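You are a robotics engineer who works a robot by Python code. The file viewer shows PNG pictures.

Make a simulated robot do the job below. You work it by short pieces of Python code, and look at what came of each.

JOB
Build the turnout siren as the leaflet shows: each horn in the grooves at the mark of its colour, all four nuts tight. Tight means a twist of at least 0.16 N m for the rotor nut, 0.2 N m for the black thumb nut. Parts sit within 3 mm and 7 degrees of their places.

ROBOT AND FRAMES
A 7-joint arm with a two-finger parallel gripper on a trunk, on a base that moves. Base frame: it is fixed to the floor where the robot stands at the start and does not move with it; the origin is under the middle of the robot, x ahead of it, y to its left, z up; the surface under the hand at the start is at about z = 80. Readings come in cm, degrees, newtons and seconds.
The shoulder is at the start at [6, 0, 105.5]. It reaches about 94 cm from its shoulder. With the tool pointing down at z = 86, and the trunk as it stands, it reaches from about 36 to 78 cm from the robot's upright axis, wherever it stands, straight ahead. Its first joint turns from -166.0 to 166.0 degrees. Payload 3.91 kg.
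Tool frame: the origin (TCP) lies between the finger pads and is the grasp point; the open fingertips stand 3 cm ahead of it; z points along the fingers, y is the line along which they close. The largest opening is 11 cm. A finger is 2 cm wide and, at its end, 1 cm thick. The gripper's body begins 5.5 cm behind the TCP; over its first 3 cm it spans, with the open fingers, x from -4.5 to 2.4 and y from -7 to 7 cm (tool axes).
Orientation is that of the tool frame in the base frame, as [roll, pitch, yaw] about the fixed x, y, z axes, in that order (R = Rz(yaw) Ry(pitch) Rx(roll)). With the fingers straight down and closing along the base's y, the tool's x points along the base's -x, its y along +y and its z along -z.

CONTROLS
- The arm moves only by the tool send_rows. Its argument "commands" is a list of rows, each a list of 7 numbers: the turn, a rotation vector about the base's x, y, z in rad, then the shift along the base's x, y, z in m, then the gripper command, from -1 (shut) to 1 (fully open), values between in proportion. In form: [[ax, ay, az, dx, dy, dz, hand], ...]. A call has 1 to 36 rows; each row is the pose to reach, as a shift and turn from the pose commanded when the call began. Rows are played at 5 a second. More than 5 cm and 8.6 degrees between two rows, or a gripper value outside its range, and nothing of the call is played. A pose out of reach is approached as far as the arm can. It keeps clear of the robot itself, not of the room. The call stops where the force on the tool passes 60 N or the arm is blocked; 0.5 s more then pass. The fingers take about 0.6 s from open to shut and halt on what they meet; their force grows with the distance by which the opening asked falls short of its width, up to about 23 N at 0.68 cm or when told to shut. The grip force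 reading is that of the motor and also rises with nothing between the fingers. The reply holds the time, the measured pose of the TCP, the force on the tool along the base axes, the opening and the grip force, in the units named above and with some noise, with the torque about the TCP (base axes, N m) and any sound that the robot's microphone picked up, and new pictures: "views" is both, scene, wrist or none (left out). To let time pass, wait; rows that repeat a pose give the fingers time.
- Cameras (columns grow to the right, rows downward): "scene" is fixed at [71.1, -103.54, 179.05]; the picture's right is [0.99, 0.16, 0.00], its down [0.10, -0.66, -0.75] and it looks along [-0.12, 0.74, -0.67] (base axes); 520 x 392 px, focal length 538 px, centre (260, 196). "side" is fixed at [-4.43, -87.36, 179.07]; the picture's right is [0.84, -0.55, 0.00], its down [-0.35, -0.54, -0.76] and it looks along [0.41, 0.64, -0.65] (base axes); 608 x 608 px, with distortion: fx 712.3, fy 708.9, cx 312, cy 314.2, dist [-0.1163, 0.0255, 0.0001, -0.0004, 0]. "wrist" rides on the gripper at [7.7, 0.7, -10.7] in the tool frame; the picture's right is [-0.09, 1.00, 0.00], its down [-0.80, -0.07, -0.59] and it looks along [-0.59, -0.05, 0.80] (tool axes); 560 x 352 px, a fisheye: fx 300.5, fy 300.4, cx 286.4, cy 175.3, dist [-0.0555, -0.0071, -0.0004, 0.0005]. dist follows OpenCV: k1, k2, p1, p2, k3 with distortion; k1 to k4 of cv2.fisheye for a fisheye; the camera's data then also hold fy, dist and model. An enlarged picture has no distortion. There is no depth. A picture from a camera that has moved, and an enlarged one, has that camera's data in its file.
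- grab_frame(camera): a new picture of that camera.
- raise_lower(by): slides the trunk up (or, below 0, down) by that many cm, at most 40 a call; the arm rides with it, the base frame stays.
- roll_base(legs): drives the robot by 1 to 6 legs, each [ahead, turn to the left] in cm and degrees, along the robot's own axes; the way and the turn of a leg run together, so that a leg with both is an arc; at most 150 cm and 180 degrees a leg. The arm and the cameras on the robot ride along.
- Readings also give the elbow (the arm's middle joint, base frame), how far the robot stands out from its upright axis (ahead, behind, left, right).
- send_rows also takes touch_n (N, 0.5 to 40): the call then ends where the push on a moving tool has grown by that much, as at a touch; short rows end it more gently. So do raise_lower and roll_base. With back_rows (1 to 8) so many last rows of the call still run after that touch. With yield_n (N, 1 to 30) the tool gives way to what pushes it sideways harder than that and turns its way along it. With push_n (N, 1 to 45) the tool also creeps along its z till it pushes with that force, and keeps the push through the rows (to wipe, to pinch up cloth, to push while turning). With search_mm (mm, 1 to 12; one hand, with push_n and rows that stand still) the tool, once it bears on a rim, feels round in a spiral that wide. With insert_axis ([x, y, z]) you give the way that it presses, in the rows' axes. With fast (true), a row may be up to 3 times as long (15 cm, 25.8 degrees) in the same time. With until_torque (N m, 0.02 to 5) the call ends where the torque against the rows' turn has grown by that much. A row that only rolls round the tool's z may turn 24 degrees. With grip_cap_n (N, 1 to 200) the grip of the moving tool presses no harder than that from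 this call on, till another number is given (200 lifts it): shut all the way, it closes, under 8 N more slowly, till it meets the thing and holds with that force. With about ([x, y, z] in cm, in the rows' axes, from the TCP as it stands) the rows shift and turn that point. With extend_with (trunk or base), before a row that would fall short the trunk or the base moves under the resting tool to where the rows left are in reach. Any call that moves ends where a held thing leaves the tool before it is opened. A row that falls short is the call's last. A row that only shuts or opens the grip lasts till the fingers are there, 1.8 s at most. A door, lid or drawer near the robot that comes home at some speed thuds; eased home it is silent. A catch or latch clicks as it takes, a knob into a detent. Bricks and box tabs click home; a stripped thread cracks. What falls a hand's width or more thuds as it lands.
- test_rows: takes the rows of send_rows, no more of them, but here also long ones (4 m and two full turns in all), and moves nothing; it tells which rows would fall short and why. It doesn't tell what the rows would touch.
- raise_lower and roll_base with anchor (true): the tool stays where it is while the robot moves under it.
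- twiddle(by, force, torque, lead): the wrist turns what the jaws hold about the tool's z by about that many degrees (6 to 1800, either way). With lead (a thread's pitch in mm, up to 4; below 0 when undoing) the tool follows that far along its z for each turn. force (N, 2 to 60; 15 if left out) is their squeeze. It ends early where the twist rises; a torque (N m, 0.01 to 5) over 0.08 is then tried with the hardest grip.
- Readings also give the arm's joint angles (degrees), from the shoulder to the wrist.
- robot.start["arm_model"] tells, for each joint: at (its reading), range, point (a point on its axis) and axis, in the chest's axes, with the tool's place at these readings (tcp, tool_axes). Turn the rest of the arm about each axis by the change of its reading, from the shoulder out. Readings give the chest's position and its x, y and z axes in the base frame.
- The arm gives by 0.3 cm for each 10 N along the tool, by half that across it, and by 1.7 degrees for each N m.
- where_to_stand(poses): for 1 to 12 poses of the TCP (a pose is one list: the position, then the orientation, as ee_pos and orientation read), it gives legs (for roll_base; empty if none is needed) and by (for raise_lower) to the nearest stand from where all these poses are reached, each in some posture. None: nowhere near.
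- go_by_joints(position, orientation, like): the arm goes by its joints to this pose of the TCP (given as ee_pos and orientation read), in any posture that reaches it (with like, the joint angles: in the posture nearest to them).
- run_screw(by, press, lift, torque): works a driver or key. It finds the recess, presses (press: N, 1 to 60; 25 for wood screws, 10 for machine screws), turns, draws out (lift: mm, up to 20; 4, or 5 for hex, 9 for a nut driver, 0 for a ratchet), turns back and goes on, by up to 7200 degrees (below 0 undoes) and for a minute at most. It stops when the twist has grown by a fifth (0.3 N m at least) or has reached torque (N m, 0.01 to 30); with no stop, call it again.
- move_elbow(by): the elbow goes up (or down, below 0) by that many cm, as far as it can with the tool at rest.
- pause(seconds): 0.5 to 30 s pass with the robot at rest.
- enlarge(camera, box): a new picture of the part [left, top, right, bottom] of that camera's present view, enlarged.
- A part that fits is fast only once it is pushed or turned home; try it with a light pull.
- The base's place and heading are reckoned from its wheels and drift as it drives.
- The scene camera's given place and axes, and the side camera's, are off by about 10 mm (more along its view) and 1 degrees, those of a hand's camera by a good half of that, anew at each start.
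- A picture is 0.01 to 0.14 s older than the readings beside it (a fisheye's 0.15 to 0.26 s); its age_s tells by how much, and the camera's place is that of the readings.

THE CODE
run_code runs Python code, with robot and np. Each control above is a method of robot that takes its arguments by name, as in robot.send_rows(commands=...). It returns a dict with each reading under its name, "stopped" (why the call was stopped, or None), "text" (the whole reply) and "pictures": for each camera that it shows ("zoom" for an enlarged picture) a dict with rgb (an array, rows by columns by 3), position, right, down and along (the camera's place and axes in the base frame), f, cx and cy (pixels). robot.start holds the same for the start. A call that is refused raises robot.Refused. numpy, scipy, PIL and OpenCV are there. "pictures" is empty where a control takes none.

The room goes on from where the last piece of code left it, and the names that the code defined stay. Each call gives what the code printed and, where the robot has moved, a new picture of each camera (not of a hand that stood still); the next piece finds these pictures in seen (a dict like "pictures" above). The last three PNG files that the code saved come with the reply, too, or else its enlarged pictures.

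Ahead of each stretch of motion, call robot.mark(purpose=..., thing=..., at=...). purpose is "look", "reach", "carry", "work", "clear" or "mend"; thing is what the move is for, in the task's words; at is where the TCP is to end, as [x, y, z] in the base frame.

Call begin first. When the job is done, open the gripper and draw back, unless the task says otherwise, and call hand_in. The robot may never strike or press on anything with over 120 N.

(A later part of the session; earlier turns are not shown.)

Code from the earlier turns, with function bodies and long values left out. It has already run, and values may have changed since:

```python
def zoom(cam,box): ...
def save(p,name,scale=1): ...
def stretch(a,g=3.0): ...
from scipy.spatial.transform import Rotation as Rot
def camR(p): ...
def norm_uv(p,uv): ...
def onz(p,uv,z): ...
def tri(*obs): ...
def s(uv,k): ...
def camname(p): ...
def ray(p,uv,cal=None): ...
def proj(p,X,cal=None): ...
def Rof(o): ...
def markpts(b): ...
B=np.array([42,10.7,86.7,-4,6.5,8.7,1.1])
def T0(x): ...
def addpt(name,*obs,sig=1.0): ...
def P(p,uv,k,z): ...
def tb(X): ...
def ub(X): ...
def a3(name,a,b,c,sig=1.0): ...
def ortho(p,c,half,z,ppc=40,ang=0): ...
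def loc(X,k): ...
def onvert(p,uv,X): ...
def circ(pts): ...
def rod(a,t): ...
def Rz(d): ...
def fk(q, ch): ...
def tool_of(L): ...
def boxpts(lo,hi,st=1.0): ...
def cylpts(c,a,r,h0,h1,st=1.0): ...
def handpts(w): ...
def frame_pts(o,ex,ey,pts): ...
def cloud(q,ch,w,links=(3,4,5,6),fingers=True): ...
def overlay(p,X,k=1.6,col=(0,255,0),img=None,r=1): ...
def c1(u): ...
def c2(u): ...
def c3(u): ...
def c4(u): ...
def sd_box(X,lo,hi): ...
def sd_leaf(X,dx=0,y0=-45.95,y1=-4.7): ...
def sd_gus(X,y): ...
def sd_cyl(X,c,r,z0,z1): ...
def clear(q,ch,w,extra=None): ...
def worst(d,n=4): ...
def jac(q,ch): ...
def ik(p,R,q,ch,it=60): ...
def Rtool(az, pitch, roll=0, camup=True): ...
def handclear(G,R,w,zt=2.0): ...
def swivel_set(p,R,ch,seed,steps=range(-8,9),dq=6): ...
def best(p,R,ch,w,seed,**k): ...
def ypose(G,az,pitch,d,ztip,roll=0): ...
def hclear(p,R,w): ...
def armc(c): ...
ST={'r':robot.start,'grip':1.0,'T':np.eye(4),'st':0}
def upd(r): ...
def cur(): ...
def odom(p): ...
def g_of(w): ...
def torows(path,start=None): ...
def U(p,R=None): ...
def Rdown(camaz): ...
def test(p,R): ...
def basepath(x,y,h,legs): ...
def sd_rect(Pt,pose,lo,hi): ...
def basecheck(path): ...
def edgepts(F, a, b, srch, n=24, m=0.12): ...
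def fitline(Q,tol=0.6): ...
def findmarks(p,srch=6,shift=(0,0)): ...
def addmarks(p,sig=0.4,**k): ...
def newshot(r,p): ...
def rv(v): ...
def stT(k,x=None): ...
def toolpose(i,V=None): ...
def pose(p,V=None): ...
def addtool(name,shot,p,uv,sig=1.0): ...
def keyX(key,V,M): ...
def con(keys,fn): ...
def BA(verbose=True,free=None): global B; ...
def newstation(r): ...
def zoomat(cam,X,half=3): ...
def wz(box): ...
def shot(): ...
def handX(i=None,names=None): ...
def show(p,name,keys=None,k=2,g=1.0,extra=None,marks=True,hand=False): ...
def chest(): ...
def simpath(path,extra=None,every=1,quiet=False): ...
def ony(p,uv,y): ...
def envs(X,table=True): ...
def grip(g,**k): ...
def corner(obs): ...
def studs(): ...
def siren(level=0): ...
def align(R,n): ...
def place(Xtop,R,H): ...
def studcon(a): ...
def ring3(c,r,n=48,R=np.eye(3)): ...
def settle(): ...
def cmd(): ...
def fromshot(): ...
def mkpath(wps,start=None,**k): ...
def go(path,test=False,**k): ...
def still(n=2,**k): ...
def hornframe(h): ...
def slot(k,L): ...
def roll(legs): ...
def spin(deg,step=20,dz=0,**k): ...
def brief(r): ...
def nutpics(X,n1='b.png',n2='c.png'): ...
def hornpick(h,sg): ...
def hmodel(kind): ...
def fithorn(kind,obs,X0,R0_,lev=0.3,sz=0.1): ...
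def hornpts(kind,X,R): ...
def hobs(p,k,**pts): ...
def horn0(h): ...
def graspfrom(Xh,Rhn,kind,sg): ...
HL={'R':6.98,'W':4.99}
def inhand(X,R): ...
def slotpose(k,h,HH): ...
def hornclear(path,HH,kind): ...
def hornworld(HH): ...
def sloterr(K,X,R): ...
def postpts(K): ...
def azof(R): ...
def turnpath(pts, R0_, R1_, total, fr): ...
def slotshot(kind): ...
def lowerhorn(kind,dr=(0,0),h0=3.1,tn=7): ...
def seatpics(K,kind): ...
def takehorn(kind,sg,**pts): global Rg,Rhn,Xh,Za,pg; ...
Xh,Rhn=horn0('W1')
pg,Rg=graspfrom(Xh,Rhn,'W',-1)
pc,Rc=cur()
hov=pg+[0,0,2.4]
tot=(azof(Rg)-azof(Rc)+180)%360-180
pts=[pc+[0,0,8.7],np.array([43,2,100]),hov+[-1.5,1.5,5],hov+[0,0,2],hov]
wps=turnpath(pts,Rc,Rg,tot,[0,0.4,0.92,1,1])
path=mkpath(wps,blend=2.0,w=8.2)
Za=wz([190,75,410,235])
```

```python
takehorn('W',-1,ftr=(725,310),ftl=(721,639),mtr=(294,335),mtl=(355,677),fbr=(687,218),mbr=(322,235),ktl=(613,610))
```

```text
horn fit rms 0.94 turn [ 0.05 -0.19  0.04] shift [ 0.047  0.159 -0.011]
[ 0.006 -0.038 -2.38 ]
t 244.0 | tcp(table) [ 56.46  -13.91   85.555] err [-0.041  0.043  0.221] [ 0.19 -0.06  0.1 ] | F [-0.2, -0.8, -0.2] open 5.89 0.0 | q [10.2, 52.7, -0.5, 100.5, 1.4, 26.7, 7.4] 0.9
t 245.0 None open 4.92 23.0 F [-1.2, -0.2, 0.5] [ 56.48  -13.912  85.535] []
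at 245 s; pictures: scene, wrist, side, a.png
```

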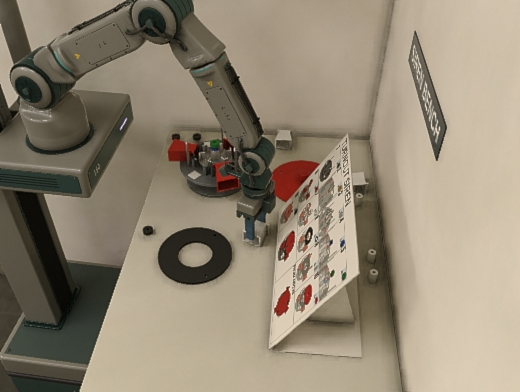

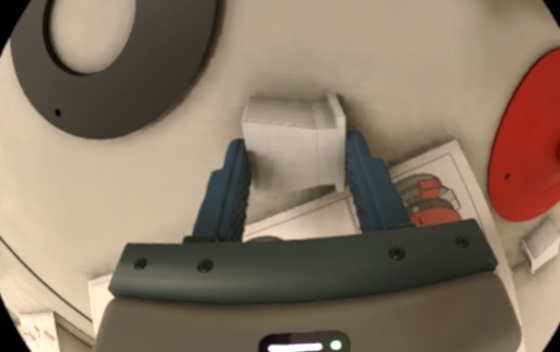

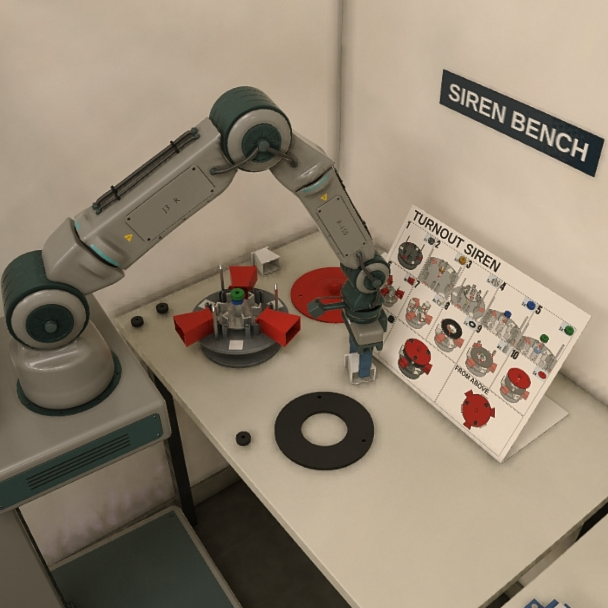

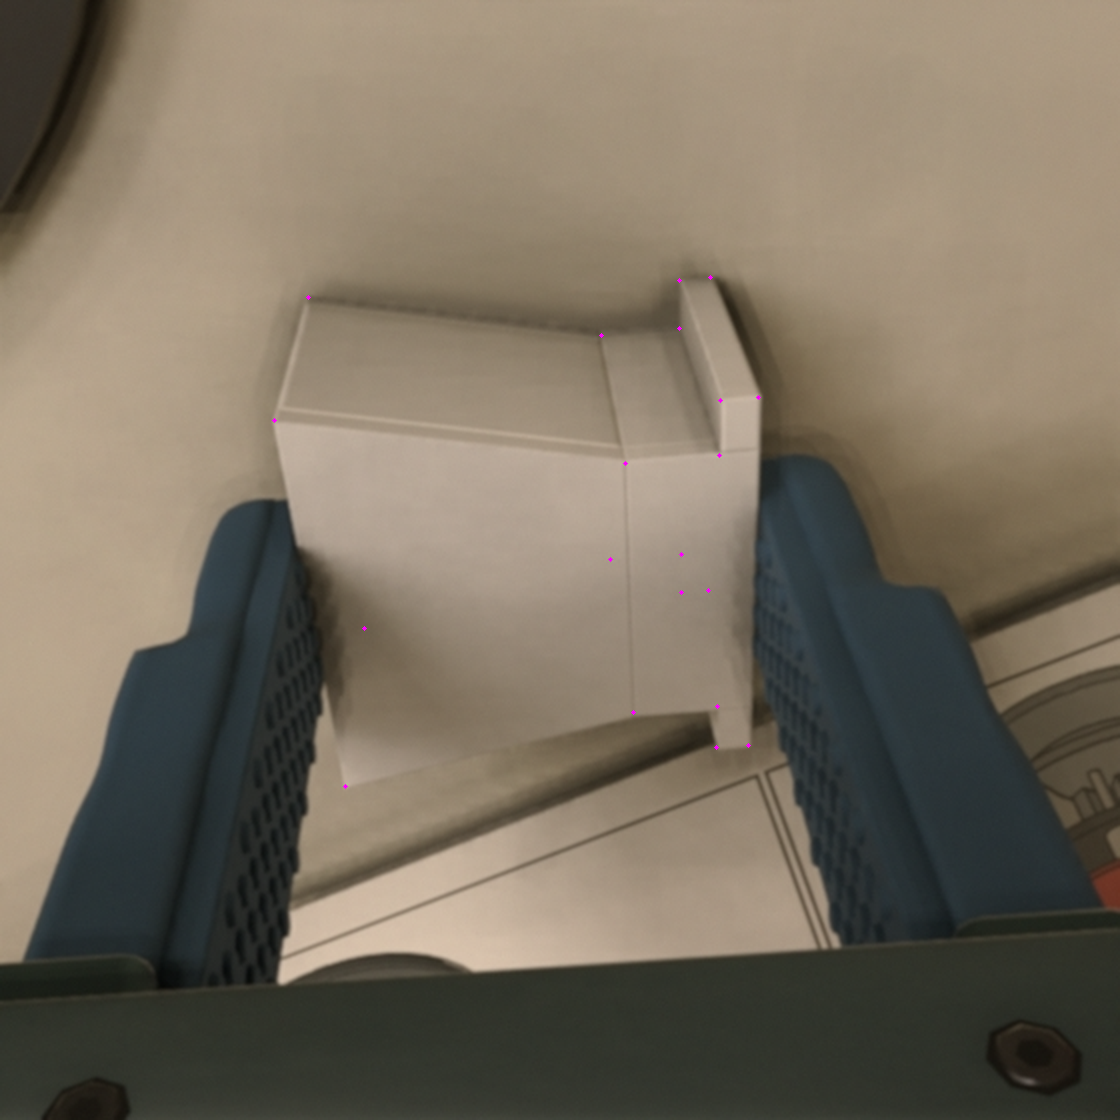

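```python
Xw,Rw=fithorn('W',hobs(Za,2,ftr=(760,397),ftl=(750,746),mtr=(275,421),mtl=(346,786),fbr=(712,278),mbr=(308,298),ktl=(634,713)),Xh,Rhn,sz=0.2,lev=0.6)
HH=inhand(Xw,Rw); K=4
PLACED={1:'R',3:'R',5:'R'}
def sd_horns(Xt):
    X=ub(Xt); D={}
    for k,kind in PLACED.items():
        Rk=Rz(B[3]+60*k); Y=(X-B[:3])@Rk; m=2.915 if kind=='R' else 2.49
        hw=np.interp(Y[:,0],[5.59,5.98,6.0,6.97,5.59+HL[kind]],[2.29,2.29,1.66,1.66,m])
        d=np.c_[np.maximum(5.59-Y[:,0],Y[:,0]-5.59-HL[kind]),np.abs(Y[:,1])-hw,Y[:,2]-3.55]
        D['horn%d'%k]=np.linalg.norm(np.maximum(d,0),axis=1)+np.minimum(d.max(1),0)
    return D
def siren2(level=1):
    f=siren(level)
    def g(X,nm): D=f(X,nm); D.update(sd_horns(X)); return D
    return g
def hornclear(path,HH,kind):
    m=99
    pp=[]
    for a,b in zip(path[:-1],path[1:]):
        for f in(0,.33,.67): pp.append((a[0]*(1-f)+b[0]*f,rv(Rot.from_matrix(b[1]@a[1].T).as_rotvec()*f)@a[1]))
    for i,(p,R) in enumerate(pp+[path[-1][:2]]):
        X=tb(hornpts(kind,p+R@HH[0],R@HH[1])); X=np.vstack([X]+[X[i]*f+X[j]*(1-f) for i in range(20) for j in range(i) for f in(.25,.5,.75)])
        D=siren2(1)(X,'horn'); D.update(envs(X,False)); D.pop('posts'); D.pop('plate'); d=min(v.min() for v in D.values())
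        if d<m: m=d; wh=(min(D,key=lambda k:D[k].min()),round(i/3,1))
    print('horn clearance',round(m,2),wh)
ph,Rh=slotpose(K,3.4,HH); pc,Rc=cmd(); tot=(azof(Rh)-azof(Rc)+180)%360-180; print(ph,tot)
out=Rz(B[3]+60*K)[:,0]
pts=[pc+[-0.5,0,5],np.array([47,-7,96.5]),ph+out*2.5+[0,0,1.8],ph]
wps=turnpath(pts,Rc,Rh,tot,[0,0.5,1,1])
path=mkpath(wps,w=8.2,v=4,blend=2.5)
simpath(path,siren2(1),every=2); hornclear(path[2:],HH,'W')
print(robot.test_rows(commands=torows(path,cmd()))['text'])
```

```text
horn fit rms 0.41 turn [-0.06 -0.03  0.  ] shift [0.004 0.012 0.018]
in hand [-0.078  2.494  1.956] [-179.77    0.02  -89.85]
[38.364  4.806 95.106] -14.220392190941766
0 [ 56.4 -14.   86. ] [ 10.  52.  -1. 101.   1.  27.   8.] 0.0 [('fing-leaf', 4.5), ('fing-gusL', 4.54)]
2 [ 54.9 -13.5  91. ] [ 10.  44.  -1. 106.   2.  30.   8.] 0.0 [('fing-leaf', 8.33), ('fing-gusL', 8.33)]
4 [ 49.2 -11.6  94.7] [  8.  35.  -2. 118.   3.  27.  12.] 0.0 [('fing-horn5', 6.72), ('body-studC', 10.44)]
6 [44.  -7.9 96.6] [  3.  27.  -4. 129.   4.  24.  18.] 0.0 [('fing-horn5', 4.77), ('fing-plate', 8.85)]
8 [39.3 -2.6 96.8] [ -5.  22.  -5. 139.   6.  19.  28.] 0.0 [('fing-posts', 5.99), ('fing-horn5', 6.23)]
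10 [38.3  1.4 95.5] [-12.  24.  -5. 140.   7.  16.  35.] 0.0 [('fing-studA', 2.46), ('fing-posts', 3.6)]
11 [38.6  1.8 95.1] [-13.  25.  -4. 140.   8.  16.  35.] 0.0 [('fing-studA', 2.36), ('fing-posts', 3.11)]
least clearance 11 [('fing-studA', 2.36), ('fing-posts', 3.11)] max ik err 0.0 rows 12 end q [-13.  25.  -4. 140.   8.  16.  35.]
horn clearance 1.17 ('studA', 9.0)
every row is in reach
at 245 s; pictures: scene, wrist, side
```

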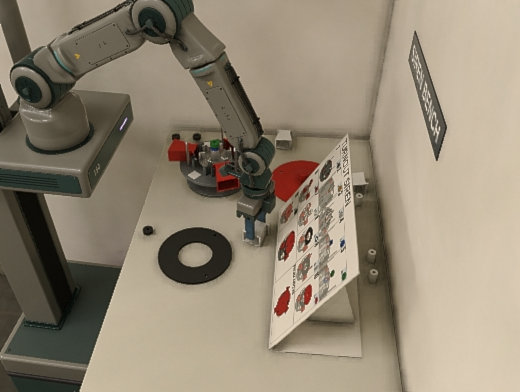

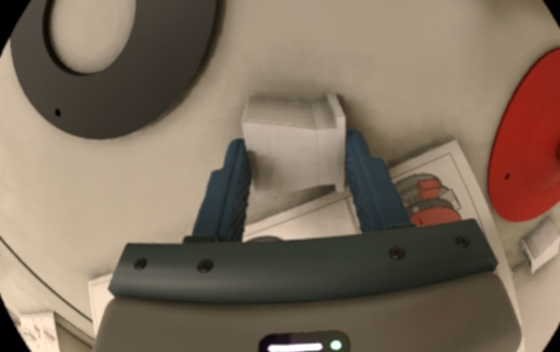

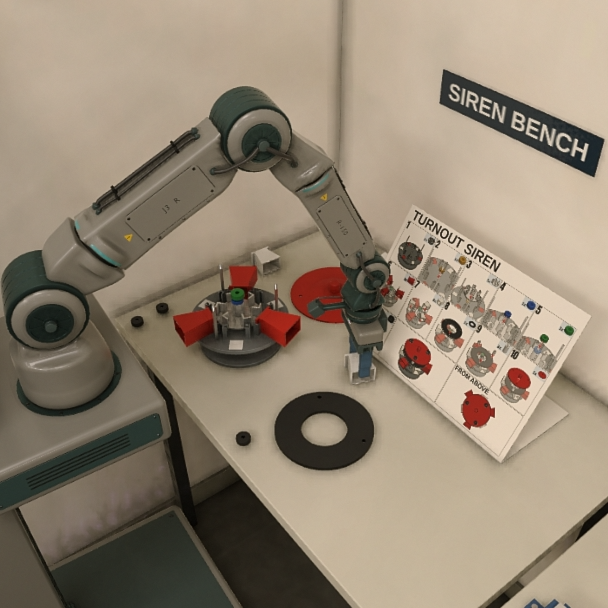

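```python
robot.mark(purpose='carry',thing='white horn',at=[float(v) for v in slotpose(K,0,HH)[0]])
r=go(path); settle()
def slotshot(kind,box=None):
    box=box or ([60,0,400,260] if kind=='R' else [190,0,530,260])
    Zm=wz(box)
    try: addmarks(Zm,srch=8)
    except Exception as e: print('marks',e)
    BA(False); Xw,Rw=hornworld(HH); sloterr(K,Xw,Rw); E=np.vstack([hornpts(kind,Xw,Rw),postpts(K)])
    Zc=zoomat('side',E,20); Zd=zoomat('scene',E,12)
    show(Zm,'a.png',keys=['stA','stB','stC'],k=2,extra=E); show(Zc,'b.png',keys=[],k=2,extra=E); show(Zd,'c.png',keys=[],k=2,extra=E)
    return Zm,Zc,Zd
Zm,Zc,Zd=slotshot('W')
```

```text
t 247.8 | tcp(table) [38.659  1.904 95.147] err [0.036 0.059 0.041] [-0.09 -0.09 -0.18] | F [-0.3, 0.0, -0.5] open 4.92 23.1 | q [-13.7, 25.1, -4.8, 139.7, 7.9, 15.6, 35.3] 0.9
6 corners; mean [ 0.545 -0.843] sd [0.25 0.42]
flange foot: radial 0.011 lateral -0.008 height 3.442 turn [ 0.18 -0.14 -0.07]
at 248 s; pictures: scene, wrist, side, a.png, b.png, c.png
```

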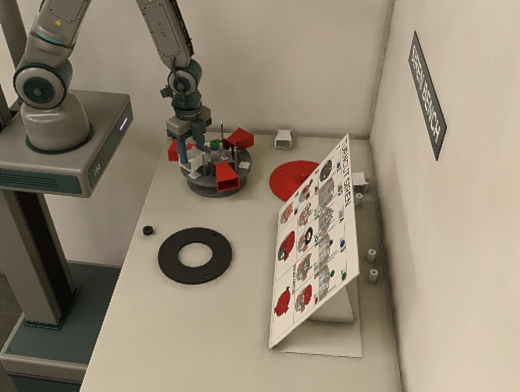

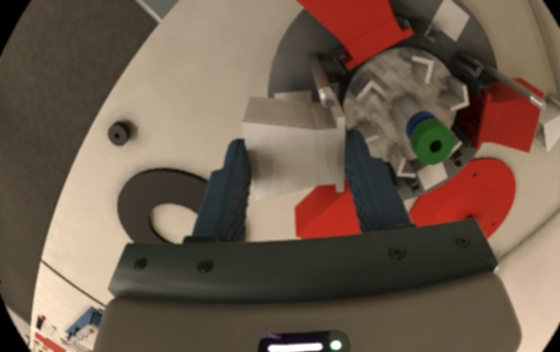

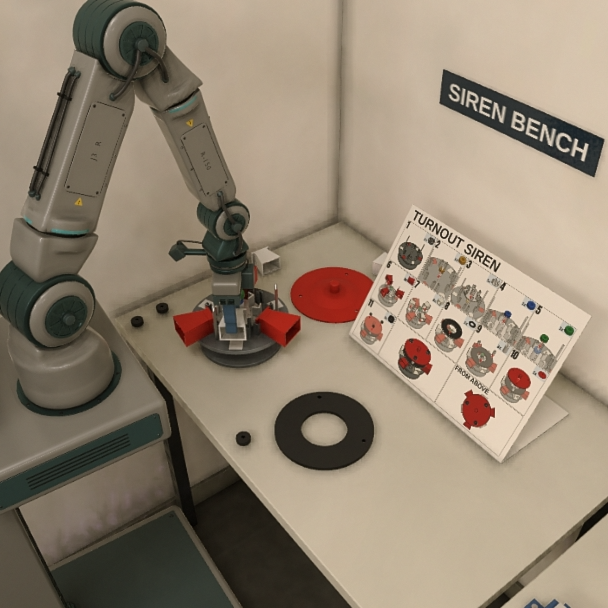

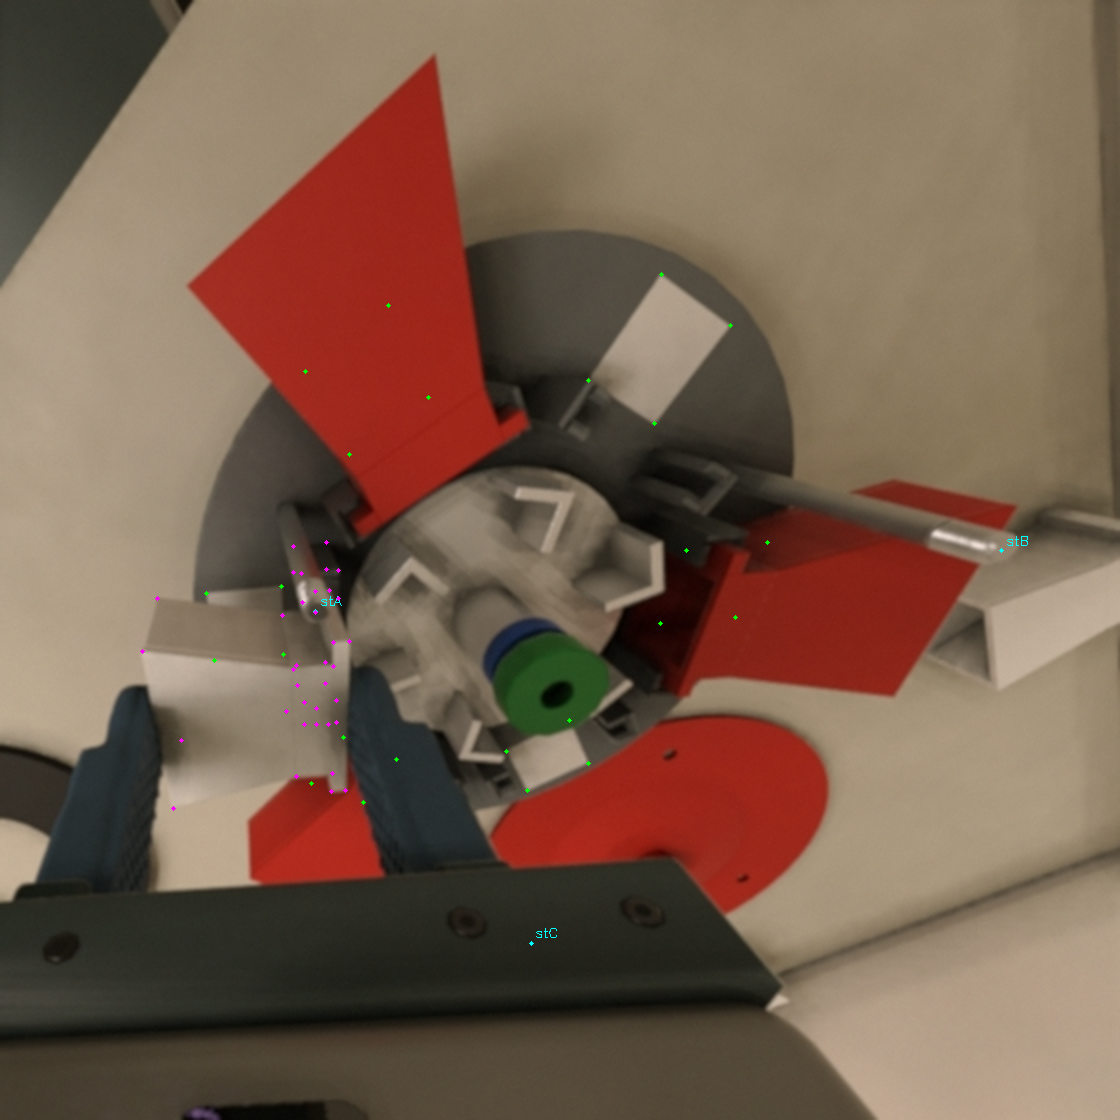

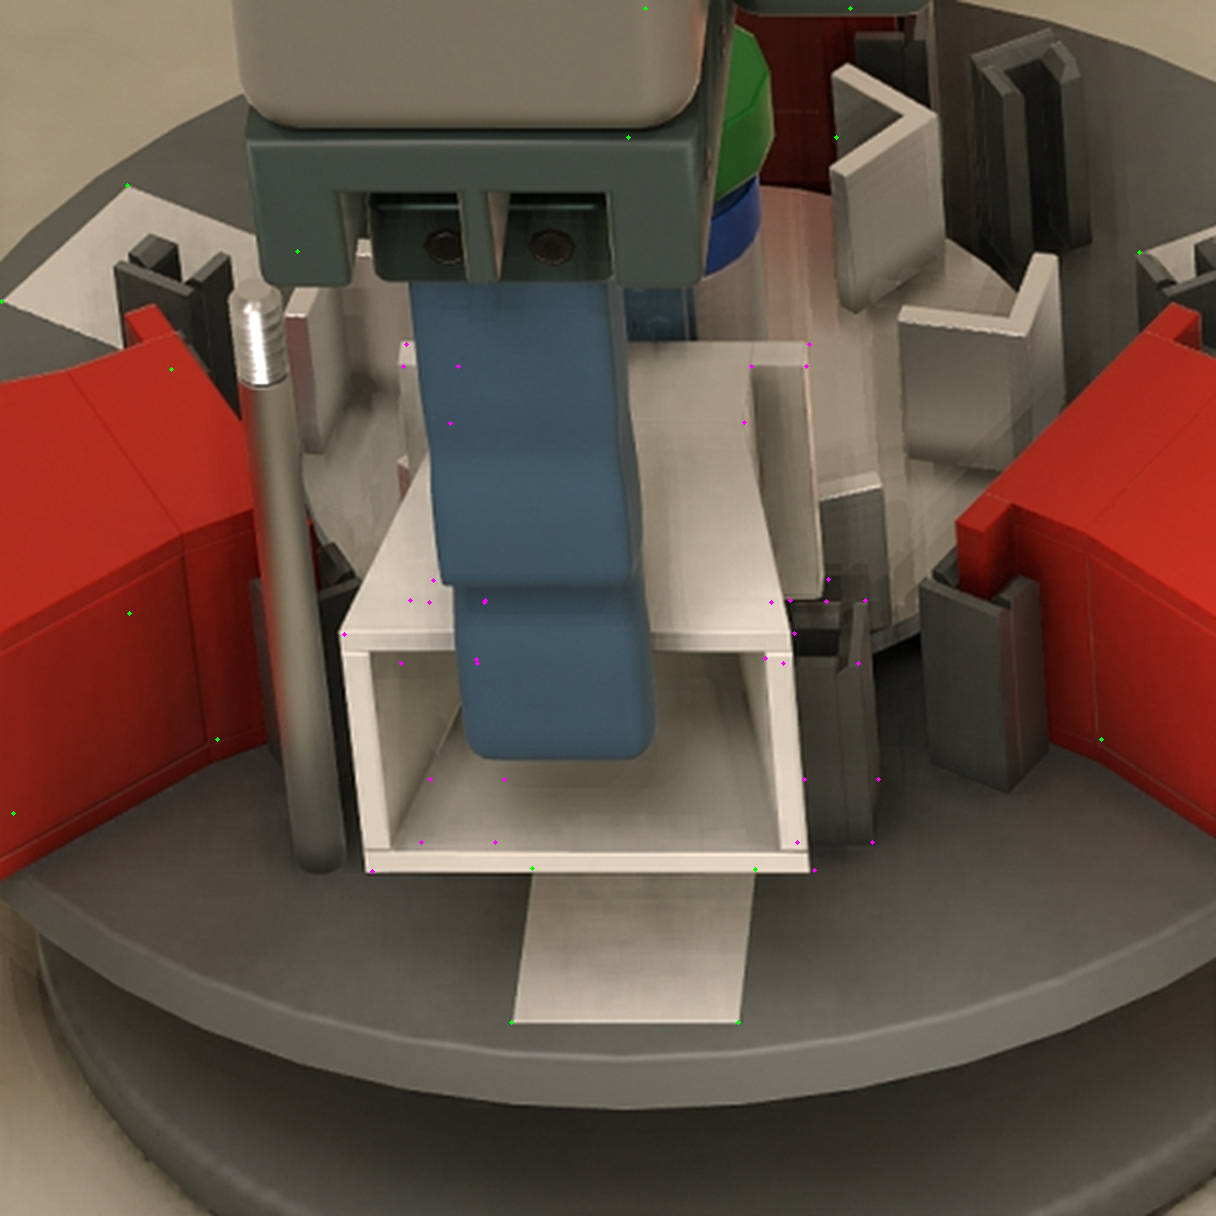

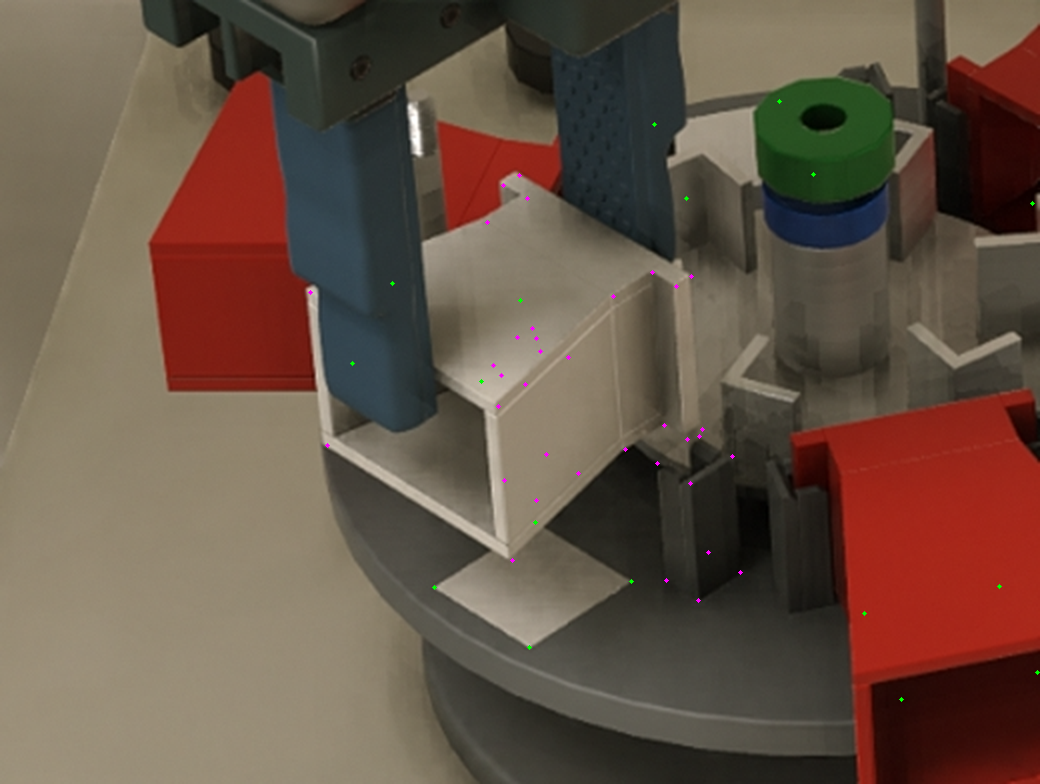

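```python
r=lowerhorn('W',dr=(0,0.04))
```

```text
t 250.9 | tcp(table) [38.765  1.837 91.709] err [0.112 0.021 0.206] [ 0.46  0.02 -0.12] | F [-0.7, 3.6, 0.6] open 4.92 23.0 | q [-10.3, 31.2, -1.8, 139.2, 9.3, 9.8, 33.1] 0.9
   ["stopped in row 10: the force on the tool changed by as much as was asked; the commanded pose now lies on the row's line, as far along as the tool got"]
flange foot: radial -0.042 lateral 0.065 height -0.022 turn [-0.19  0.37  0.03]
at 251 s; pictures: scene, wrist, side, b.png, c.png
```

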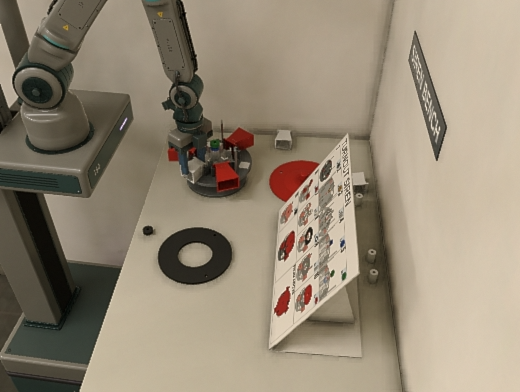

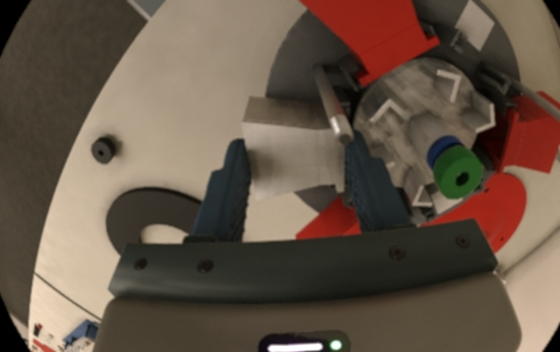

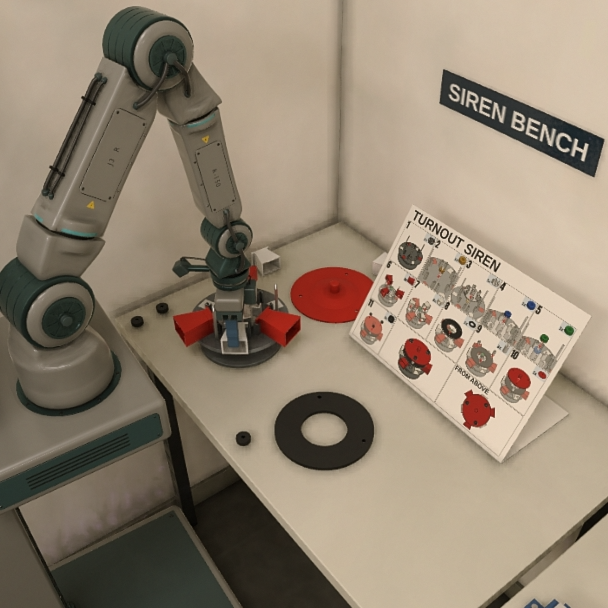

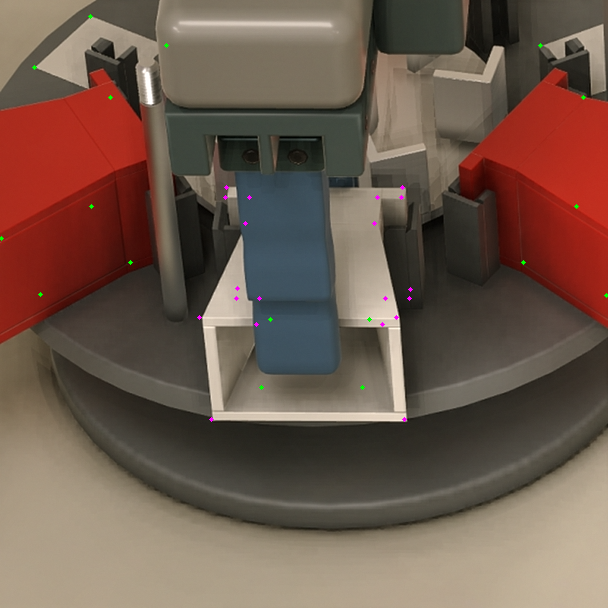

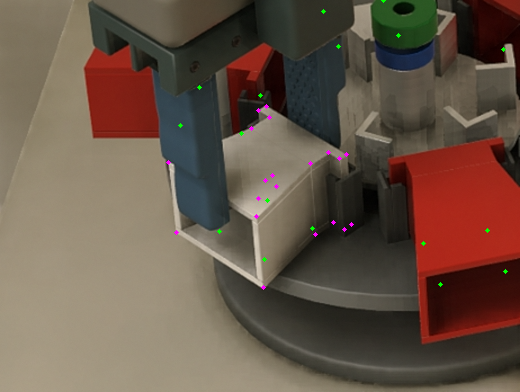

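```python
PLACED[4]='W'
Xh,Rhn=horn0('W2'); pg,Rg=graspfrom(Xh,Rhn,'W',-1); print(tb(pg),azof(Rg))
pc,Rc=cur(); hov=pg+[0,0,2.4]; tot=(azof(Rg)-azof(Rc)+180)%360-180; print(tot)
pts=[pc+[0,0,8.3],np.array([49,15,100]),hov+[-1.0,-2.0,6],hov+[0,0,2],hov]
wps=turnpath(pts,Rc,Rg,tot,[0,0.5,0.95,1,1]); wps[0]=(wps[0][0],wps[0][1],g_of(5.7)); wps[2]=(wps[2][0],wps[2][1],g_of(5.9))
path=mkpath(wps,start=(pc,Rc),g0=g_of(5.7),blend=2.0,w=8.2)
simpath(path,siren2(1),every=1)
print(robot.test_rows(commands=torows(path,cmd()))['text'])
```

```text
[61.983 25.983 85.35 ] -177.99775467854528
35.040272308697354
0 [38.8  1.8 92.5] [-11.  30.  -2. 139.   9.  11.  33.] 0.0 [('fing-horn4', 0.25), ('fing-posts', 0.6)]
1 [38.8  1.8 95. ] [-12.  25.  -4. 140.   9.  15.  34.] 0.0 [('fing-horn4', 2.21), ('fing-spindle', 2.75)]
2 [38.8  1.9 99. ] [-15.  18.  -6. 139.   7.  23.  36.] 0.0 [('fing-studA', 3.12), ('fing-spindle', 4.24)]
3 [ 41.2   3.8 100. ] [-17.  19.  -6. 134.   6.  27.  36.] 0.0 [('fing-studA', 4.23), ('fing-spindle', 4.23)]
4 [ 44.3   6.5 100. ] [-19.  23.  -4. 128.   4.  30.  36.] 0.0 [('fing-spindle', 4.24), ('fing-studA', 5.43)]
5 [ 47.5   9.1 100. ] [-20.  26.  -3. 121.   3.  33.  35.] 0.0 [('fing-studC', 3.6), ('fing-spindle', 4.28)]
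6 [50.5 11.8 99.7] [-22.  30.  -2. 114.   2.  36.  34.] 0.0 [('fing-studC', 4.35), ('fing-spindle', 5.09)]
7 [53.  14.7 98.3] [-23.  35.  -1. 108.   1.  37.  33.] 0.0 [('fing-horn1', 5.59), ('fing-posts', 6.38)]
8 [55.4 17.7 96.9] [-25.  40.  -0. 101.   0.  39.  33.] 0.0 [('fing-horn1', 4.31), ('fing-posts', 6.78)]
9 [57.9 20.6 95.4] [-26.  45.   1.  93.  -1.  42.  32.] 0.0 [('fing-horn1', 3.91), ('body-lwall', 5.82)]
10 [60.4 23.5 94. ] [-27.  51.   2.  84.  -2.  45.  31.] 0.0 [('body-lwall', 2.99), ('fore-lwall', 3.23)]
11 [61.7 25.5 90.8] [-28.  57.   2.  78.  -2.  45.  30.] 0.0 [('body-lwall', 1.13), ('fore-lwall', 1.33)]
12 [62.  26.  88.6] [-29.  60.   2.  76.  -2.  44.  30.] 0.0 [('body-lwall', 0.63), ('fore-lwall', 0.82)]
13 [62.  26.  87.8] [-29.  60.   2.  76.  -2.  44.  30.] 0.0 [('body-lwall', 0.62), ('fore-lwall', 0.82)]
least clearance 0 [('fing-horn4', 0.25), ('fing-posts', 0.6)] max ik err 0.0 rows 14 end q [-29.  60.   2.  76.  -2.  44.  30.]
every row is in reach
at 251 s; pictures: scene, wrist, side
```

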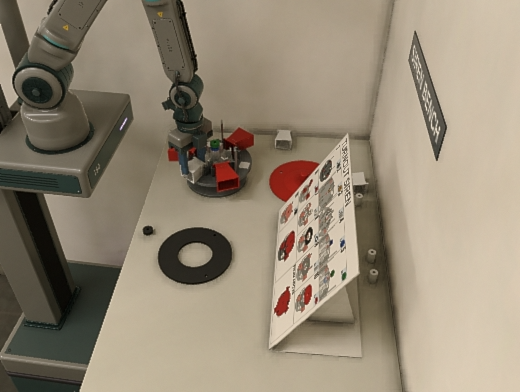

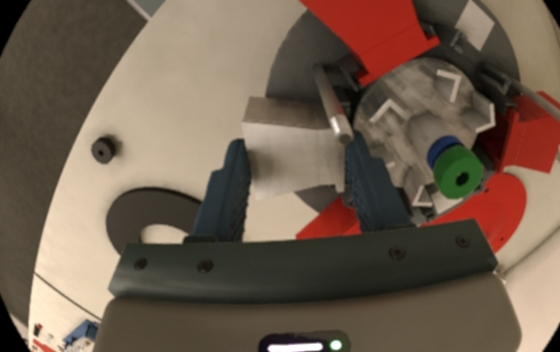

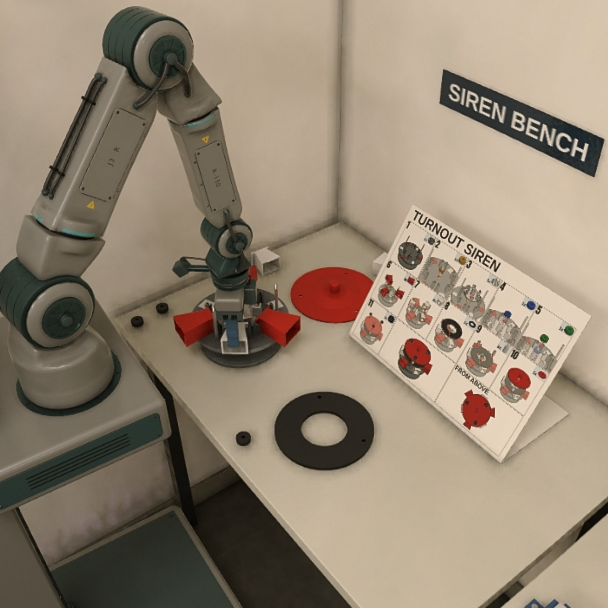

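```python
offs=ub([0,-0.8,0]); hov=pg+offs+[0,0,2.4]
pts=[pc+[0,0,8.3],np.array([49,15,100]),hov+[-1.0,-2.0,6],hov+[0,0,2],hov]
wps=turnpath(pts,Rc,Rg,tot,[0,0.5,0.95,1,1]); wps[0]=(wps[0][0],wps[0][1],g_of(5.7)); wps[2]=(wps[2][0],wps[2][1],g_of(7.4))
path=mkpath(wps,start=(pc,Rc),g0=g_of(5.7),blend=2.0,w=8.2,v=4)
simpath(path[3:],siren2(1),quiet=True)
robot.mark(purpose='clear',thing='white horn',at=[float(v) for v in pc+[0,0,8.3]])
grip(g_of(5.7))
robot.mark(purpose='reach',thing='white horn',at=[float(v) for v in pg+offs])
path=mkpath(wps,blend=2.0,w=8.2,v=4)
r=go(path); settle()
Za=wz([190,75,410,235]); show(Za,'a.png',keys=[],k=2,extra=hornpts('W',Xh,Rhn),marks=False)
seatpics(4,'W')
```

```text
least clearance 11 [('body-lwall', 1.42), ('fore-lwall', 1.58)] max ik err 0.0 rows 12 end q [-29.  60.   1.  77.  -2.  43.  29.]
t 251.6 None open 5.69 0.0 F [0.4, 0.0, 0.0] [38.643  1.665 91.649] []
t 254.9 | tcp(table) [61.89  25.352 87.677] err [-0.105  0.161 -0.073] [-0.3  -0.1   0.16] | F [0.3, -0.3, 0.5] open 7.39 0.1 | q [-28.6, 60.1, 1.5, 76.7, -2.3, 43.2, 29.5] 0.9
at 255 s; pictures: scene, wrist, side, a.png, b.png, c.png
```

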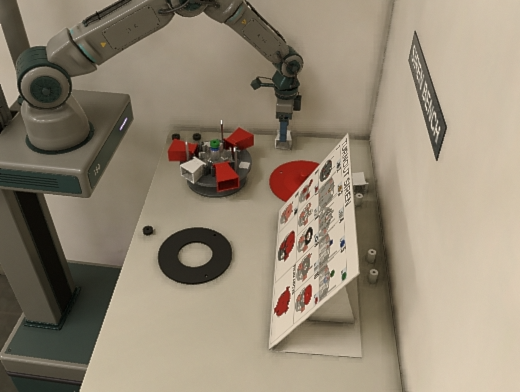

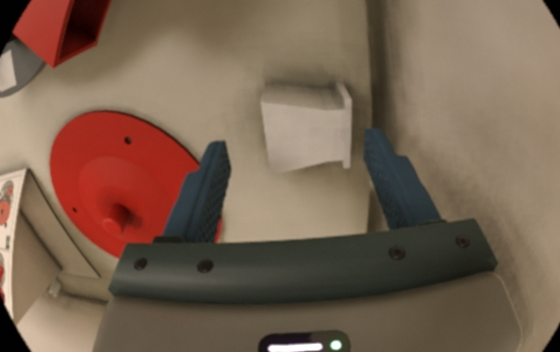

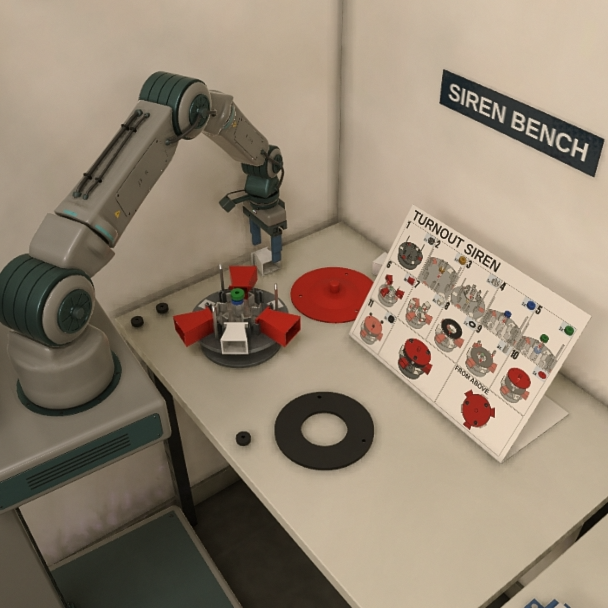

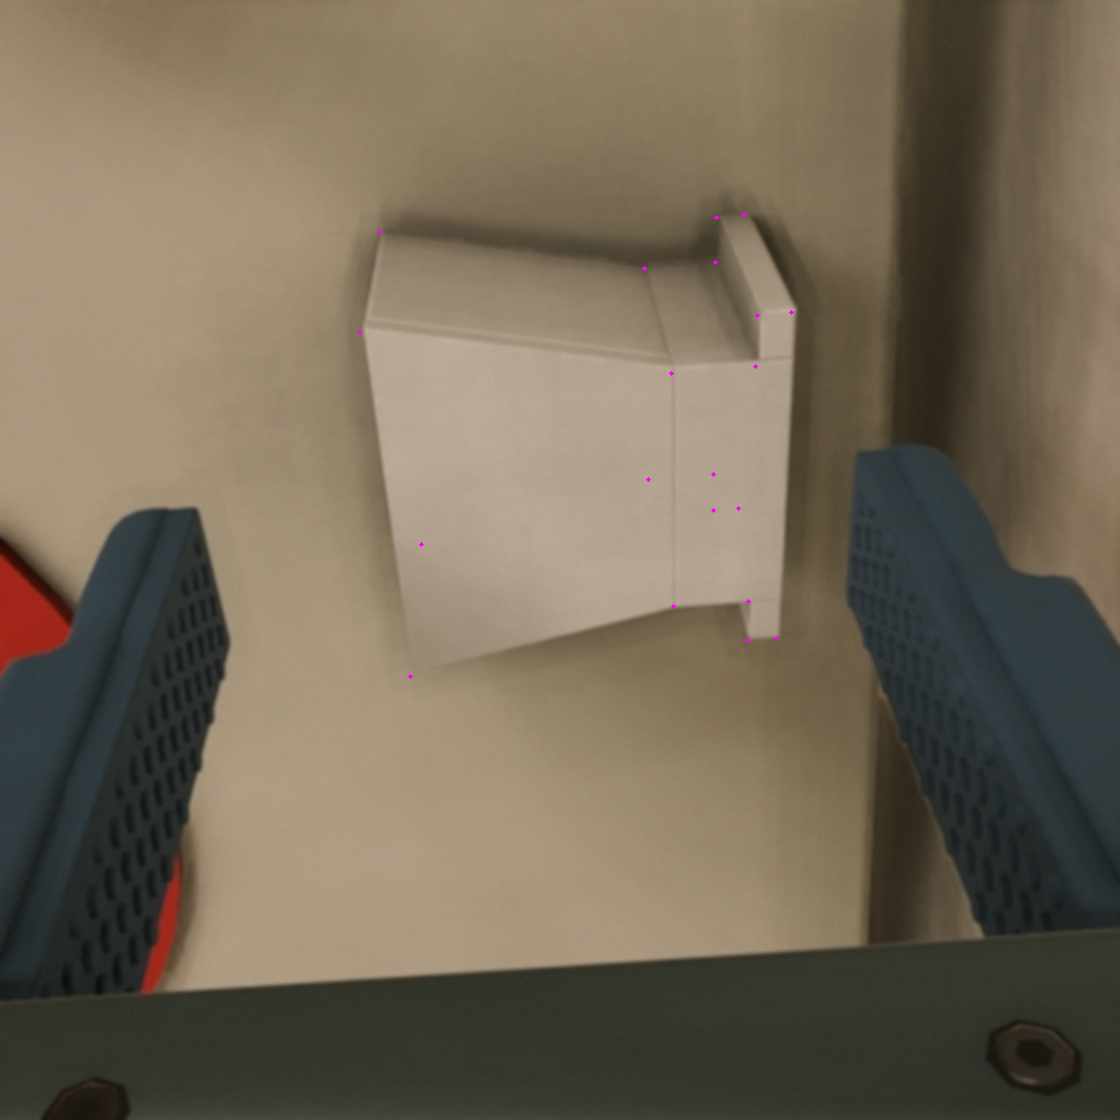

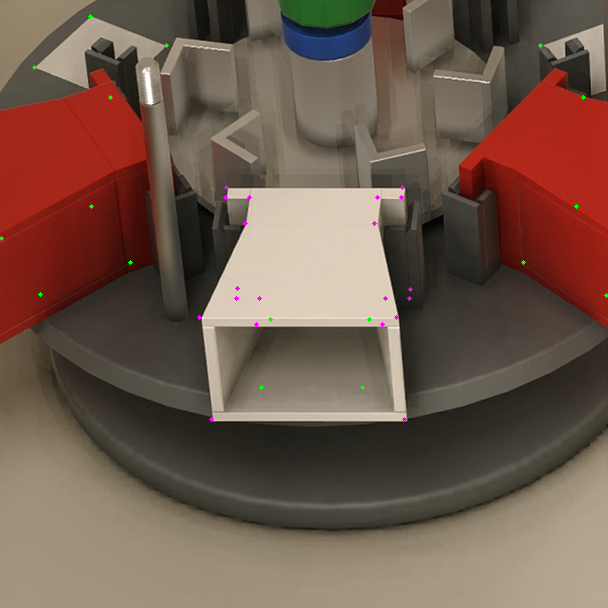

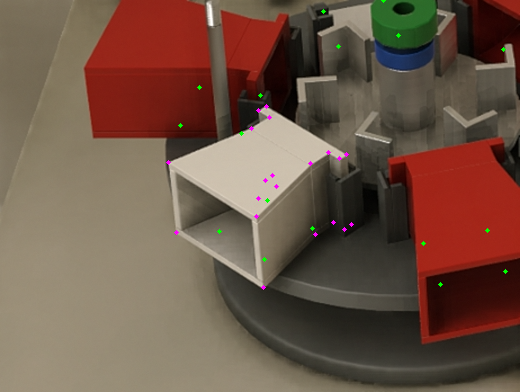

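```python
def takehorn(kind,sg,off=0,steps=None,**pts):
    global Xh,Rhn,pg,Rg,Za
    Xh,Rhn=fithorn(kind,hobs(Za,2,**pts),Xh,Rhn)
    pg,Rg=graspfrom(Xh,Rhn,kind,sg); pg=pg+off
    fromshot(); print(pg-cmd()[0])
    path=mkpath([(pg+[0,0,1.6],Rg,None),(pg,Rg,None)],v=1.2,blend=0.3)
    r=go(path,touch_n=8)
    if r['stopped']: return
    if steps:
        r=upd(robot.send_rows(commands=[[0,0,0,0,0,0,g_of(w)] for w in steps]+[[0,0,0,0,0,0,-1]])); ST['grip']=-1; brief(r)
    else: grip(-1)
    shot()
    Za=wz([190,75,410,235]); show(Za,'a.png',keys=[],k=2,extra=hornpts(kind,Xh+off,Rhn),marks=False)
takehorn('W',-1,off=ub([0,-0.72,0]),steps=[6.3,5.3],ftr=(796,308),ftl=(778,637),mtr=(364,330),mtl=(413,673),fbr=(747,214),mbr=(383,232),ktl=(674,606))
```

```text
horn fit rms 0.78 turn [-0.06 -0.24 -0.18] shift [ 0.002  0.042 -0.037]
[ 0.116  0.018 -2.429]
t 257.1 | tcp(table) [62.07  25.34  85.377] err [0.087 0.041 0.061] [ 0.2  -0.09  0.24] | F [0.6, 0.1, -0.1] open 7.39 0.0 | q [-28.1, 62.9, 1.8, 75.4, -2.1, 41.5, 29.0] 0.9
['time: 258.3', 'orientation: [179.8, 0.1, -178.5]', 'wrist_force: [-0.4, -0.4, -0.7]', 'mean force: [-0.03, -0.23, 0.5]', 'wrist_torque: [0.01, 0.03, 0.0]', 'opening: 4.92', 'finger_force: 22.6', 'joint angles: [-28.2, 63.0, 1.8, 75.3, -2.1, 41.6, 29.0]', "joints allow a turn about the tool's z of: [180.0, -230.0]"]
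at 258 s; pictures: scene, wrist, side, a.png
```

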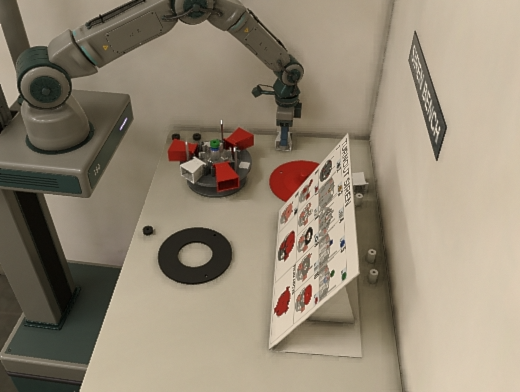

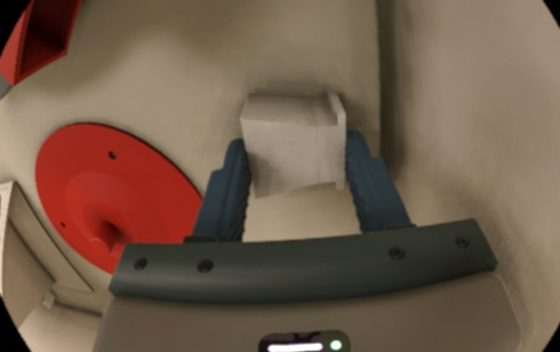

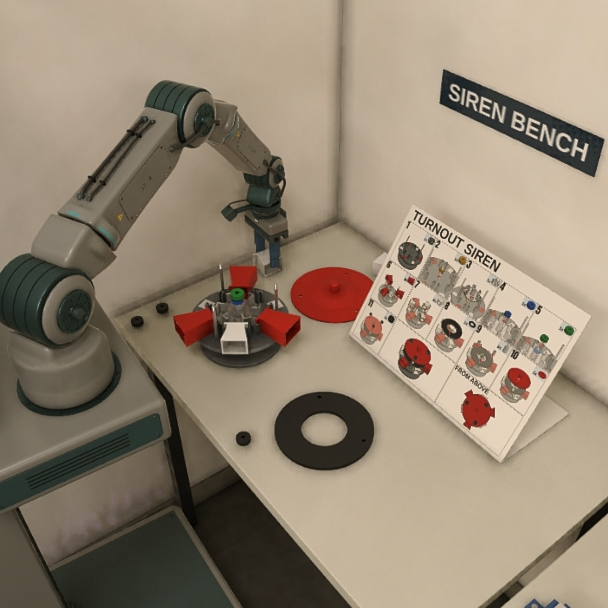

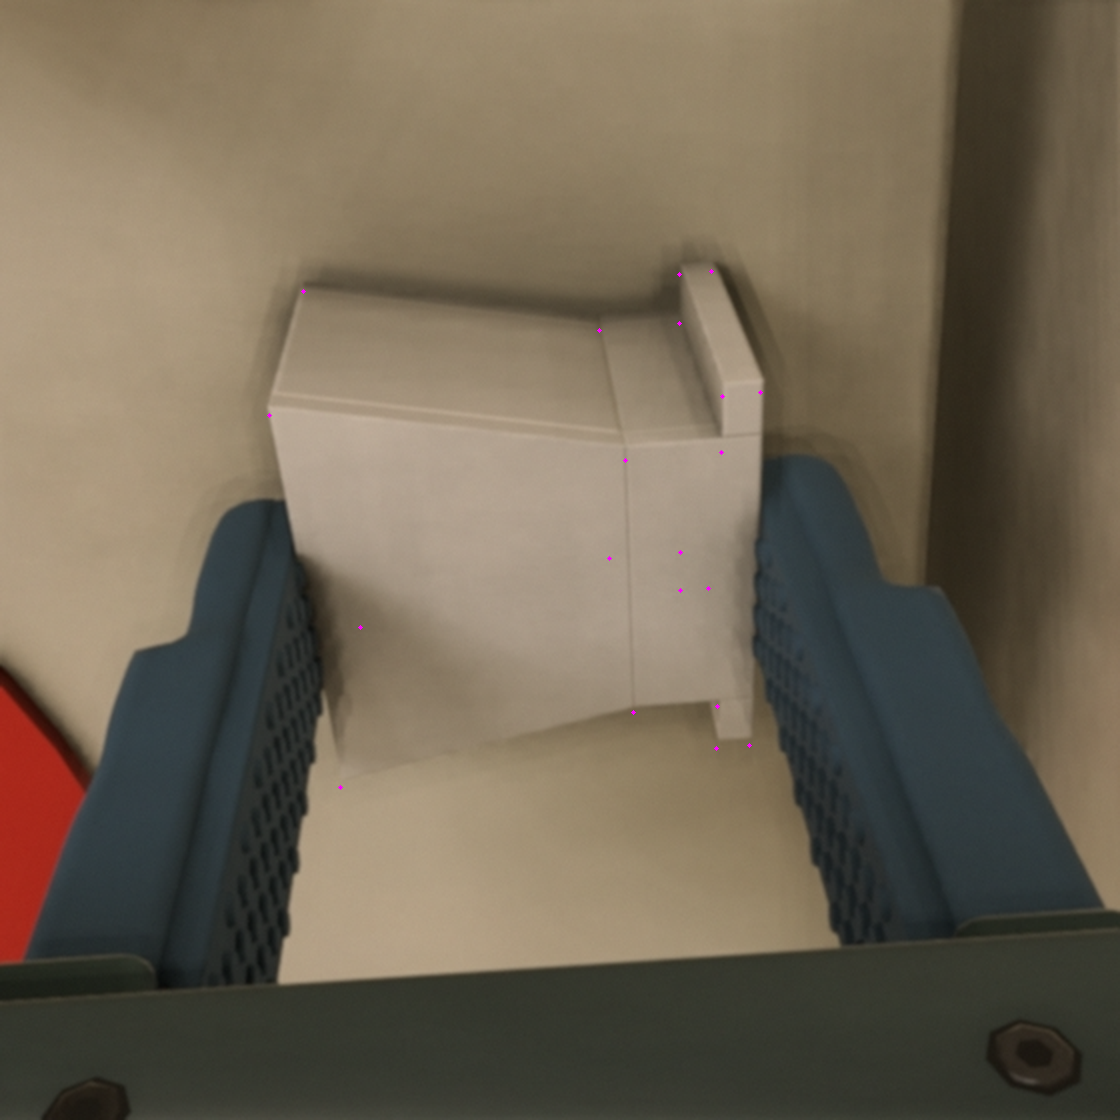

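```python
Xw,Rw=fithorn('W',hobs(Za,2,ftr=(764,381),ftl=(751,736),mtr=(270,406),mtl=(342,778),fbr=(714,264),mbr=(305,286),ktl=(634,706)),Xh+ub([0,-0.72,0]),Rhn,sz=0.2,lev=0.6)
HH=inhand(Xw,Rw); K=0
ph,Rh=slotpose(K,3.4,HH); pc,Rc=cmd(); tot=(azof(Rh)-azof(Rc)+180)%360-180; print(ph,tot)
out=Rz(B[3]+60*K)[:,0]
pts=[pc+[0.2,-1.2,5],np.array([59.5,21,95.5]),ph+out*3+[0,0.3,1.8],ph]
wps=turnpath(pts,Rc,Rh,tot,[0,0.4,1,1])
path=mkpath(wps,w=8.2,v=4,blend=2.5)
simpath(path,siren2(1),every=2); hornclear(path[2:],HH,'W')
print(robot.test_rows(commands=torows(path,cmd()))['text'])
```

```text
horn fit rms 0.82 turn [ 0.11 -0.21  0.06] shift [-0.082  0.027 -0.049]
in hand [0.134 2.497 1.852] [-179.65    0.1   -89.77]
[50.916 11.268 94.995] 85.33168689799083
0 [62.  25.1 86. ] [-28.  62.   2.  76.  -2.  42.  29.] 0.0 [('body-lwall', 1.47), ('fore-lwall', 1.64)]
2 [62.  23.4 90.8] [-26.  56.   3.  80.  -3.  44.  25.] 0.0 [('body-lwall', 3.27), ('fore-lwall', 3.35)]
4 [61.5 20.  93.1] [-21.  52.   6.  85.  -7.  44.  10.] 0.0 [('body-lwall', 6.29), ('fore-lwall', 6.77)]
6 [60.9 16.6 95.3] [-15.  48.  10.  89. -11.  44.  -5.] 0.0 [('fing-horn1', 6.55), ('body-lwall', 9.69)]
8 [59.2 13.8 95.9] [-10.  45.  14.  95. -15.  42. -19.] 0.0 [('fing-horn1', 5.86), ('fing-plate', 8.52)]
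10 [57.3 11.1 96.2] [ -4.  42.  18. 101. -19.  40. -33.] 0.0 [('fing-horn1', 6.37), ('fing-posts', 7.1)]
12 [55.4  8.4 96.6] [  1.  40.  22. 106. -23.  38. -47.] 0.0 [('fing-studC', 5.73), ('fing-posts', 5.96)]
14 [52.3  7.3 95.4] [  3.  38.  22. 113. -25.  34. -50.] 0.0 [('fing-studC', 2.74), ('fing-posts', 3.48)]
15 [51.6  7.3 95. ] [  3.  38.  22. 114. -26.  32. -50.] 0.0 [('fing-studC', 2.58), ('fing-posts', 3.0)]
least clearance 0 [('body-lwall', 1.47), ('fore-lwall', 1.64)] max ik err 0.0 rows 16 end q [  3.  38.  22. 114. -26.  32. -50.]
horn clearance 1.17 ('studC', 13.0)
every row is in reach
at 258 s; pictures: scene, wrist, side
```

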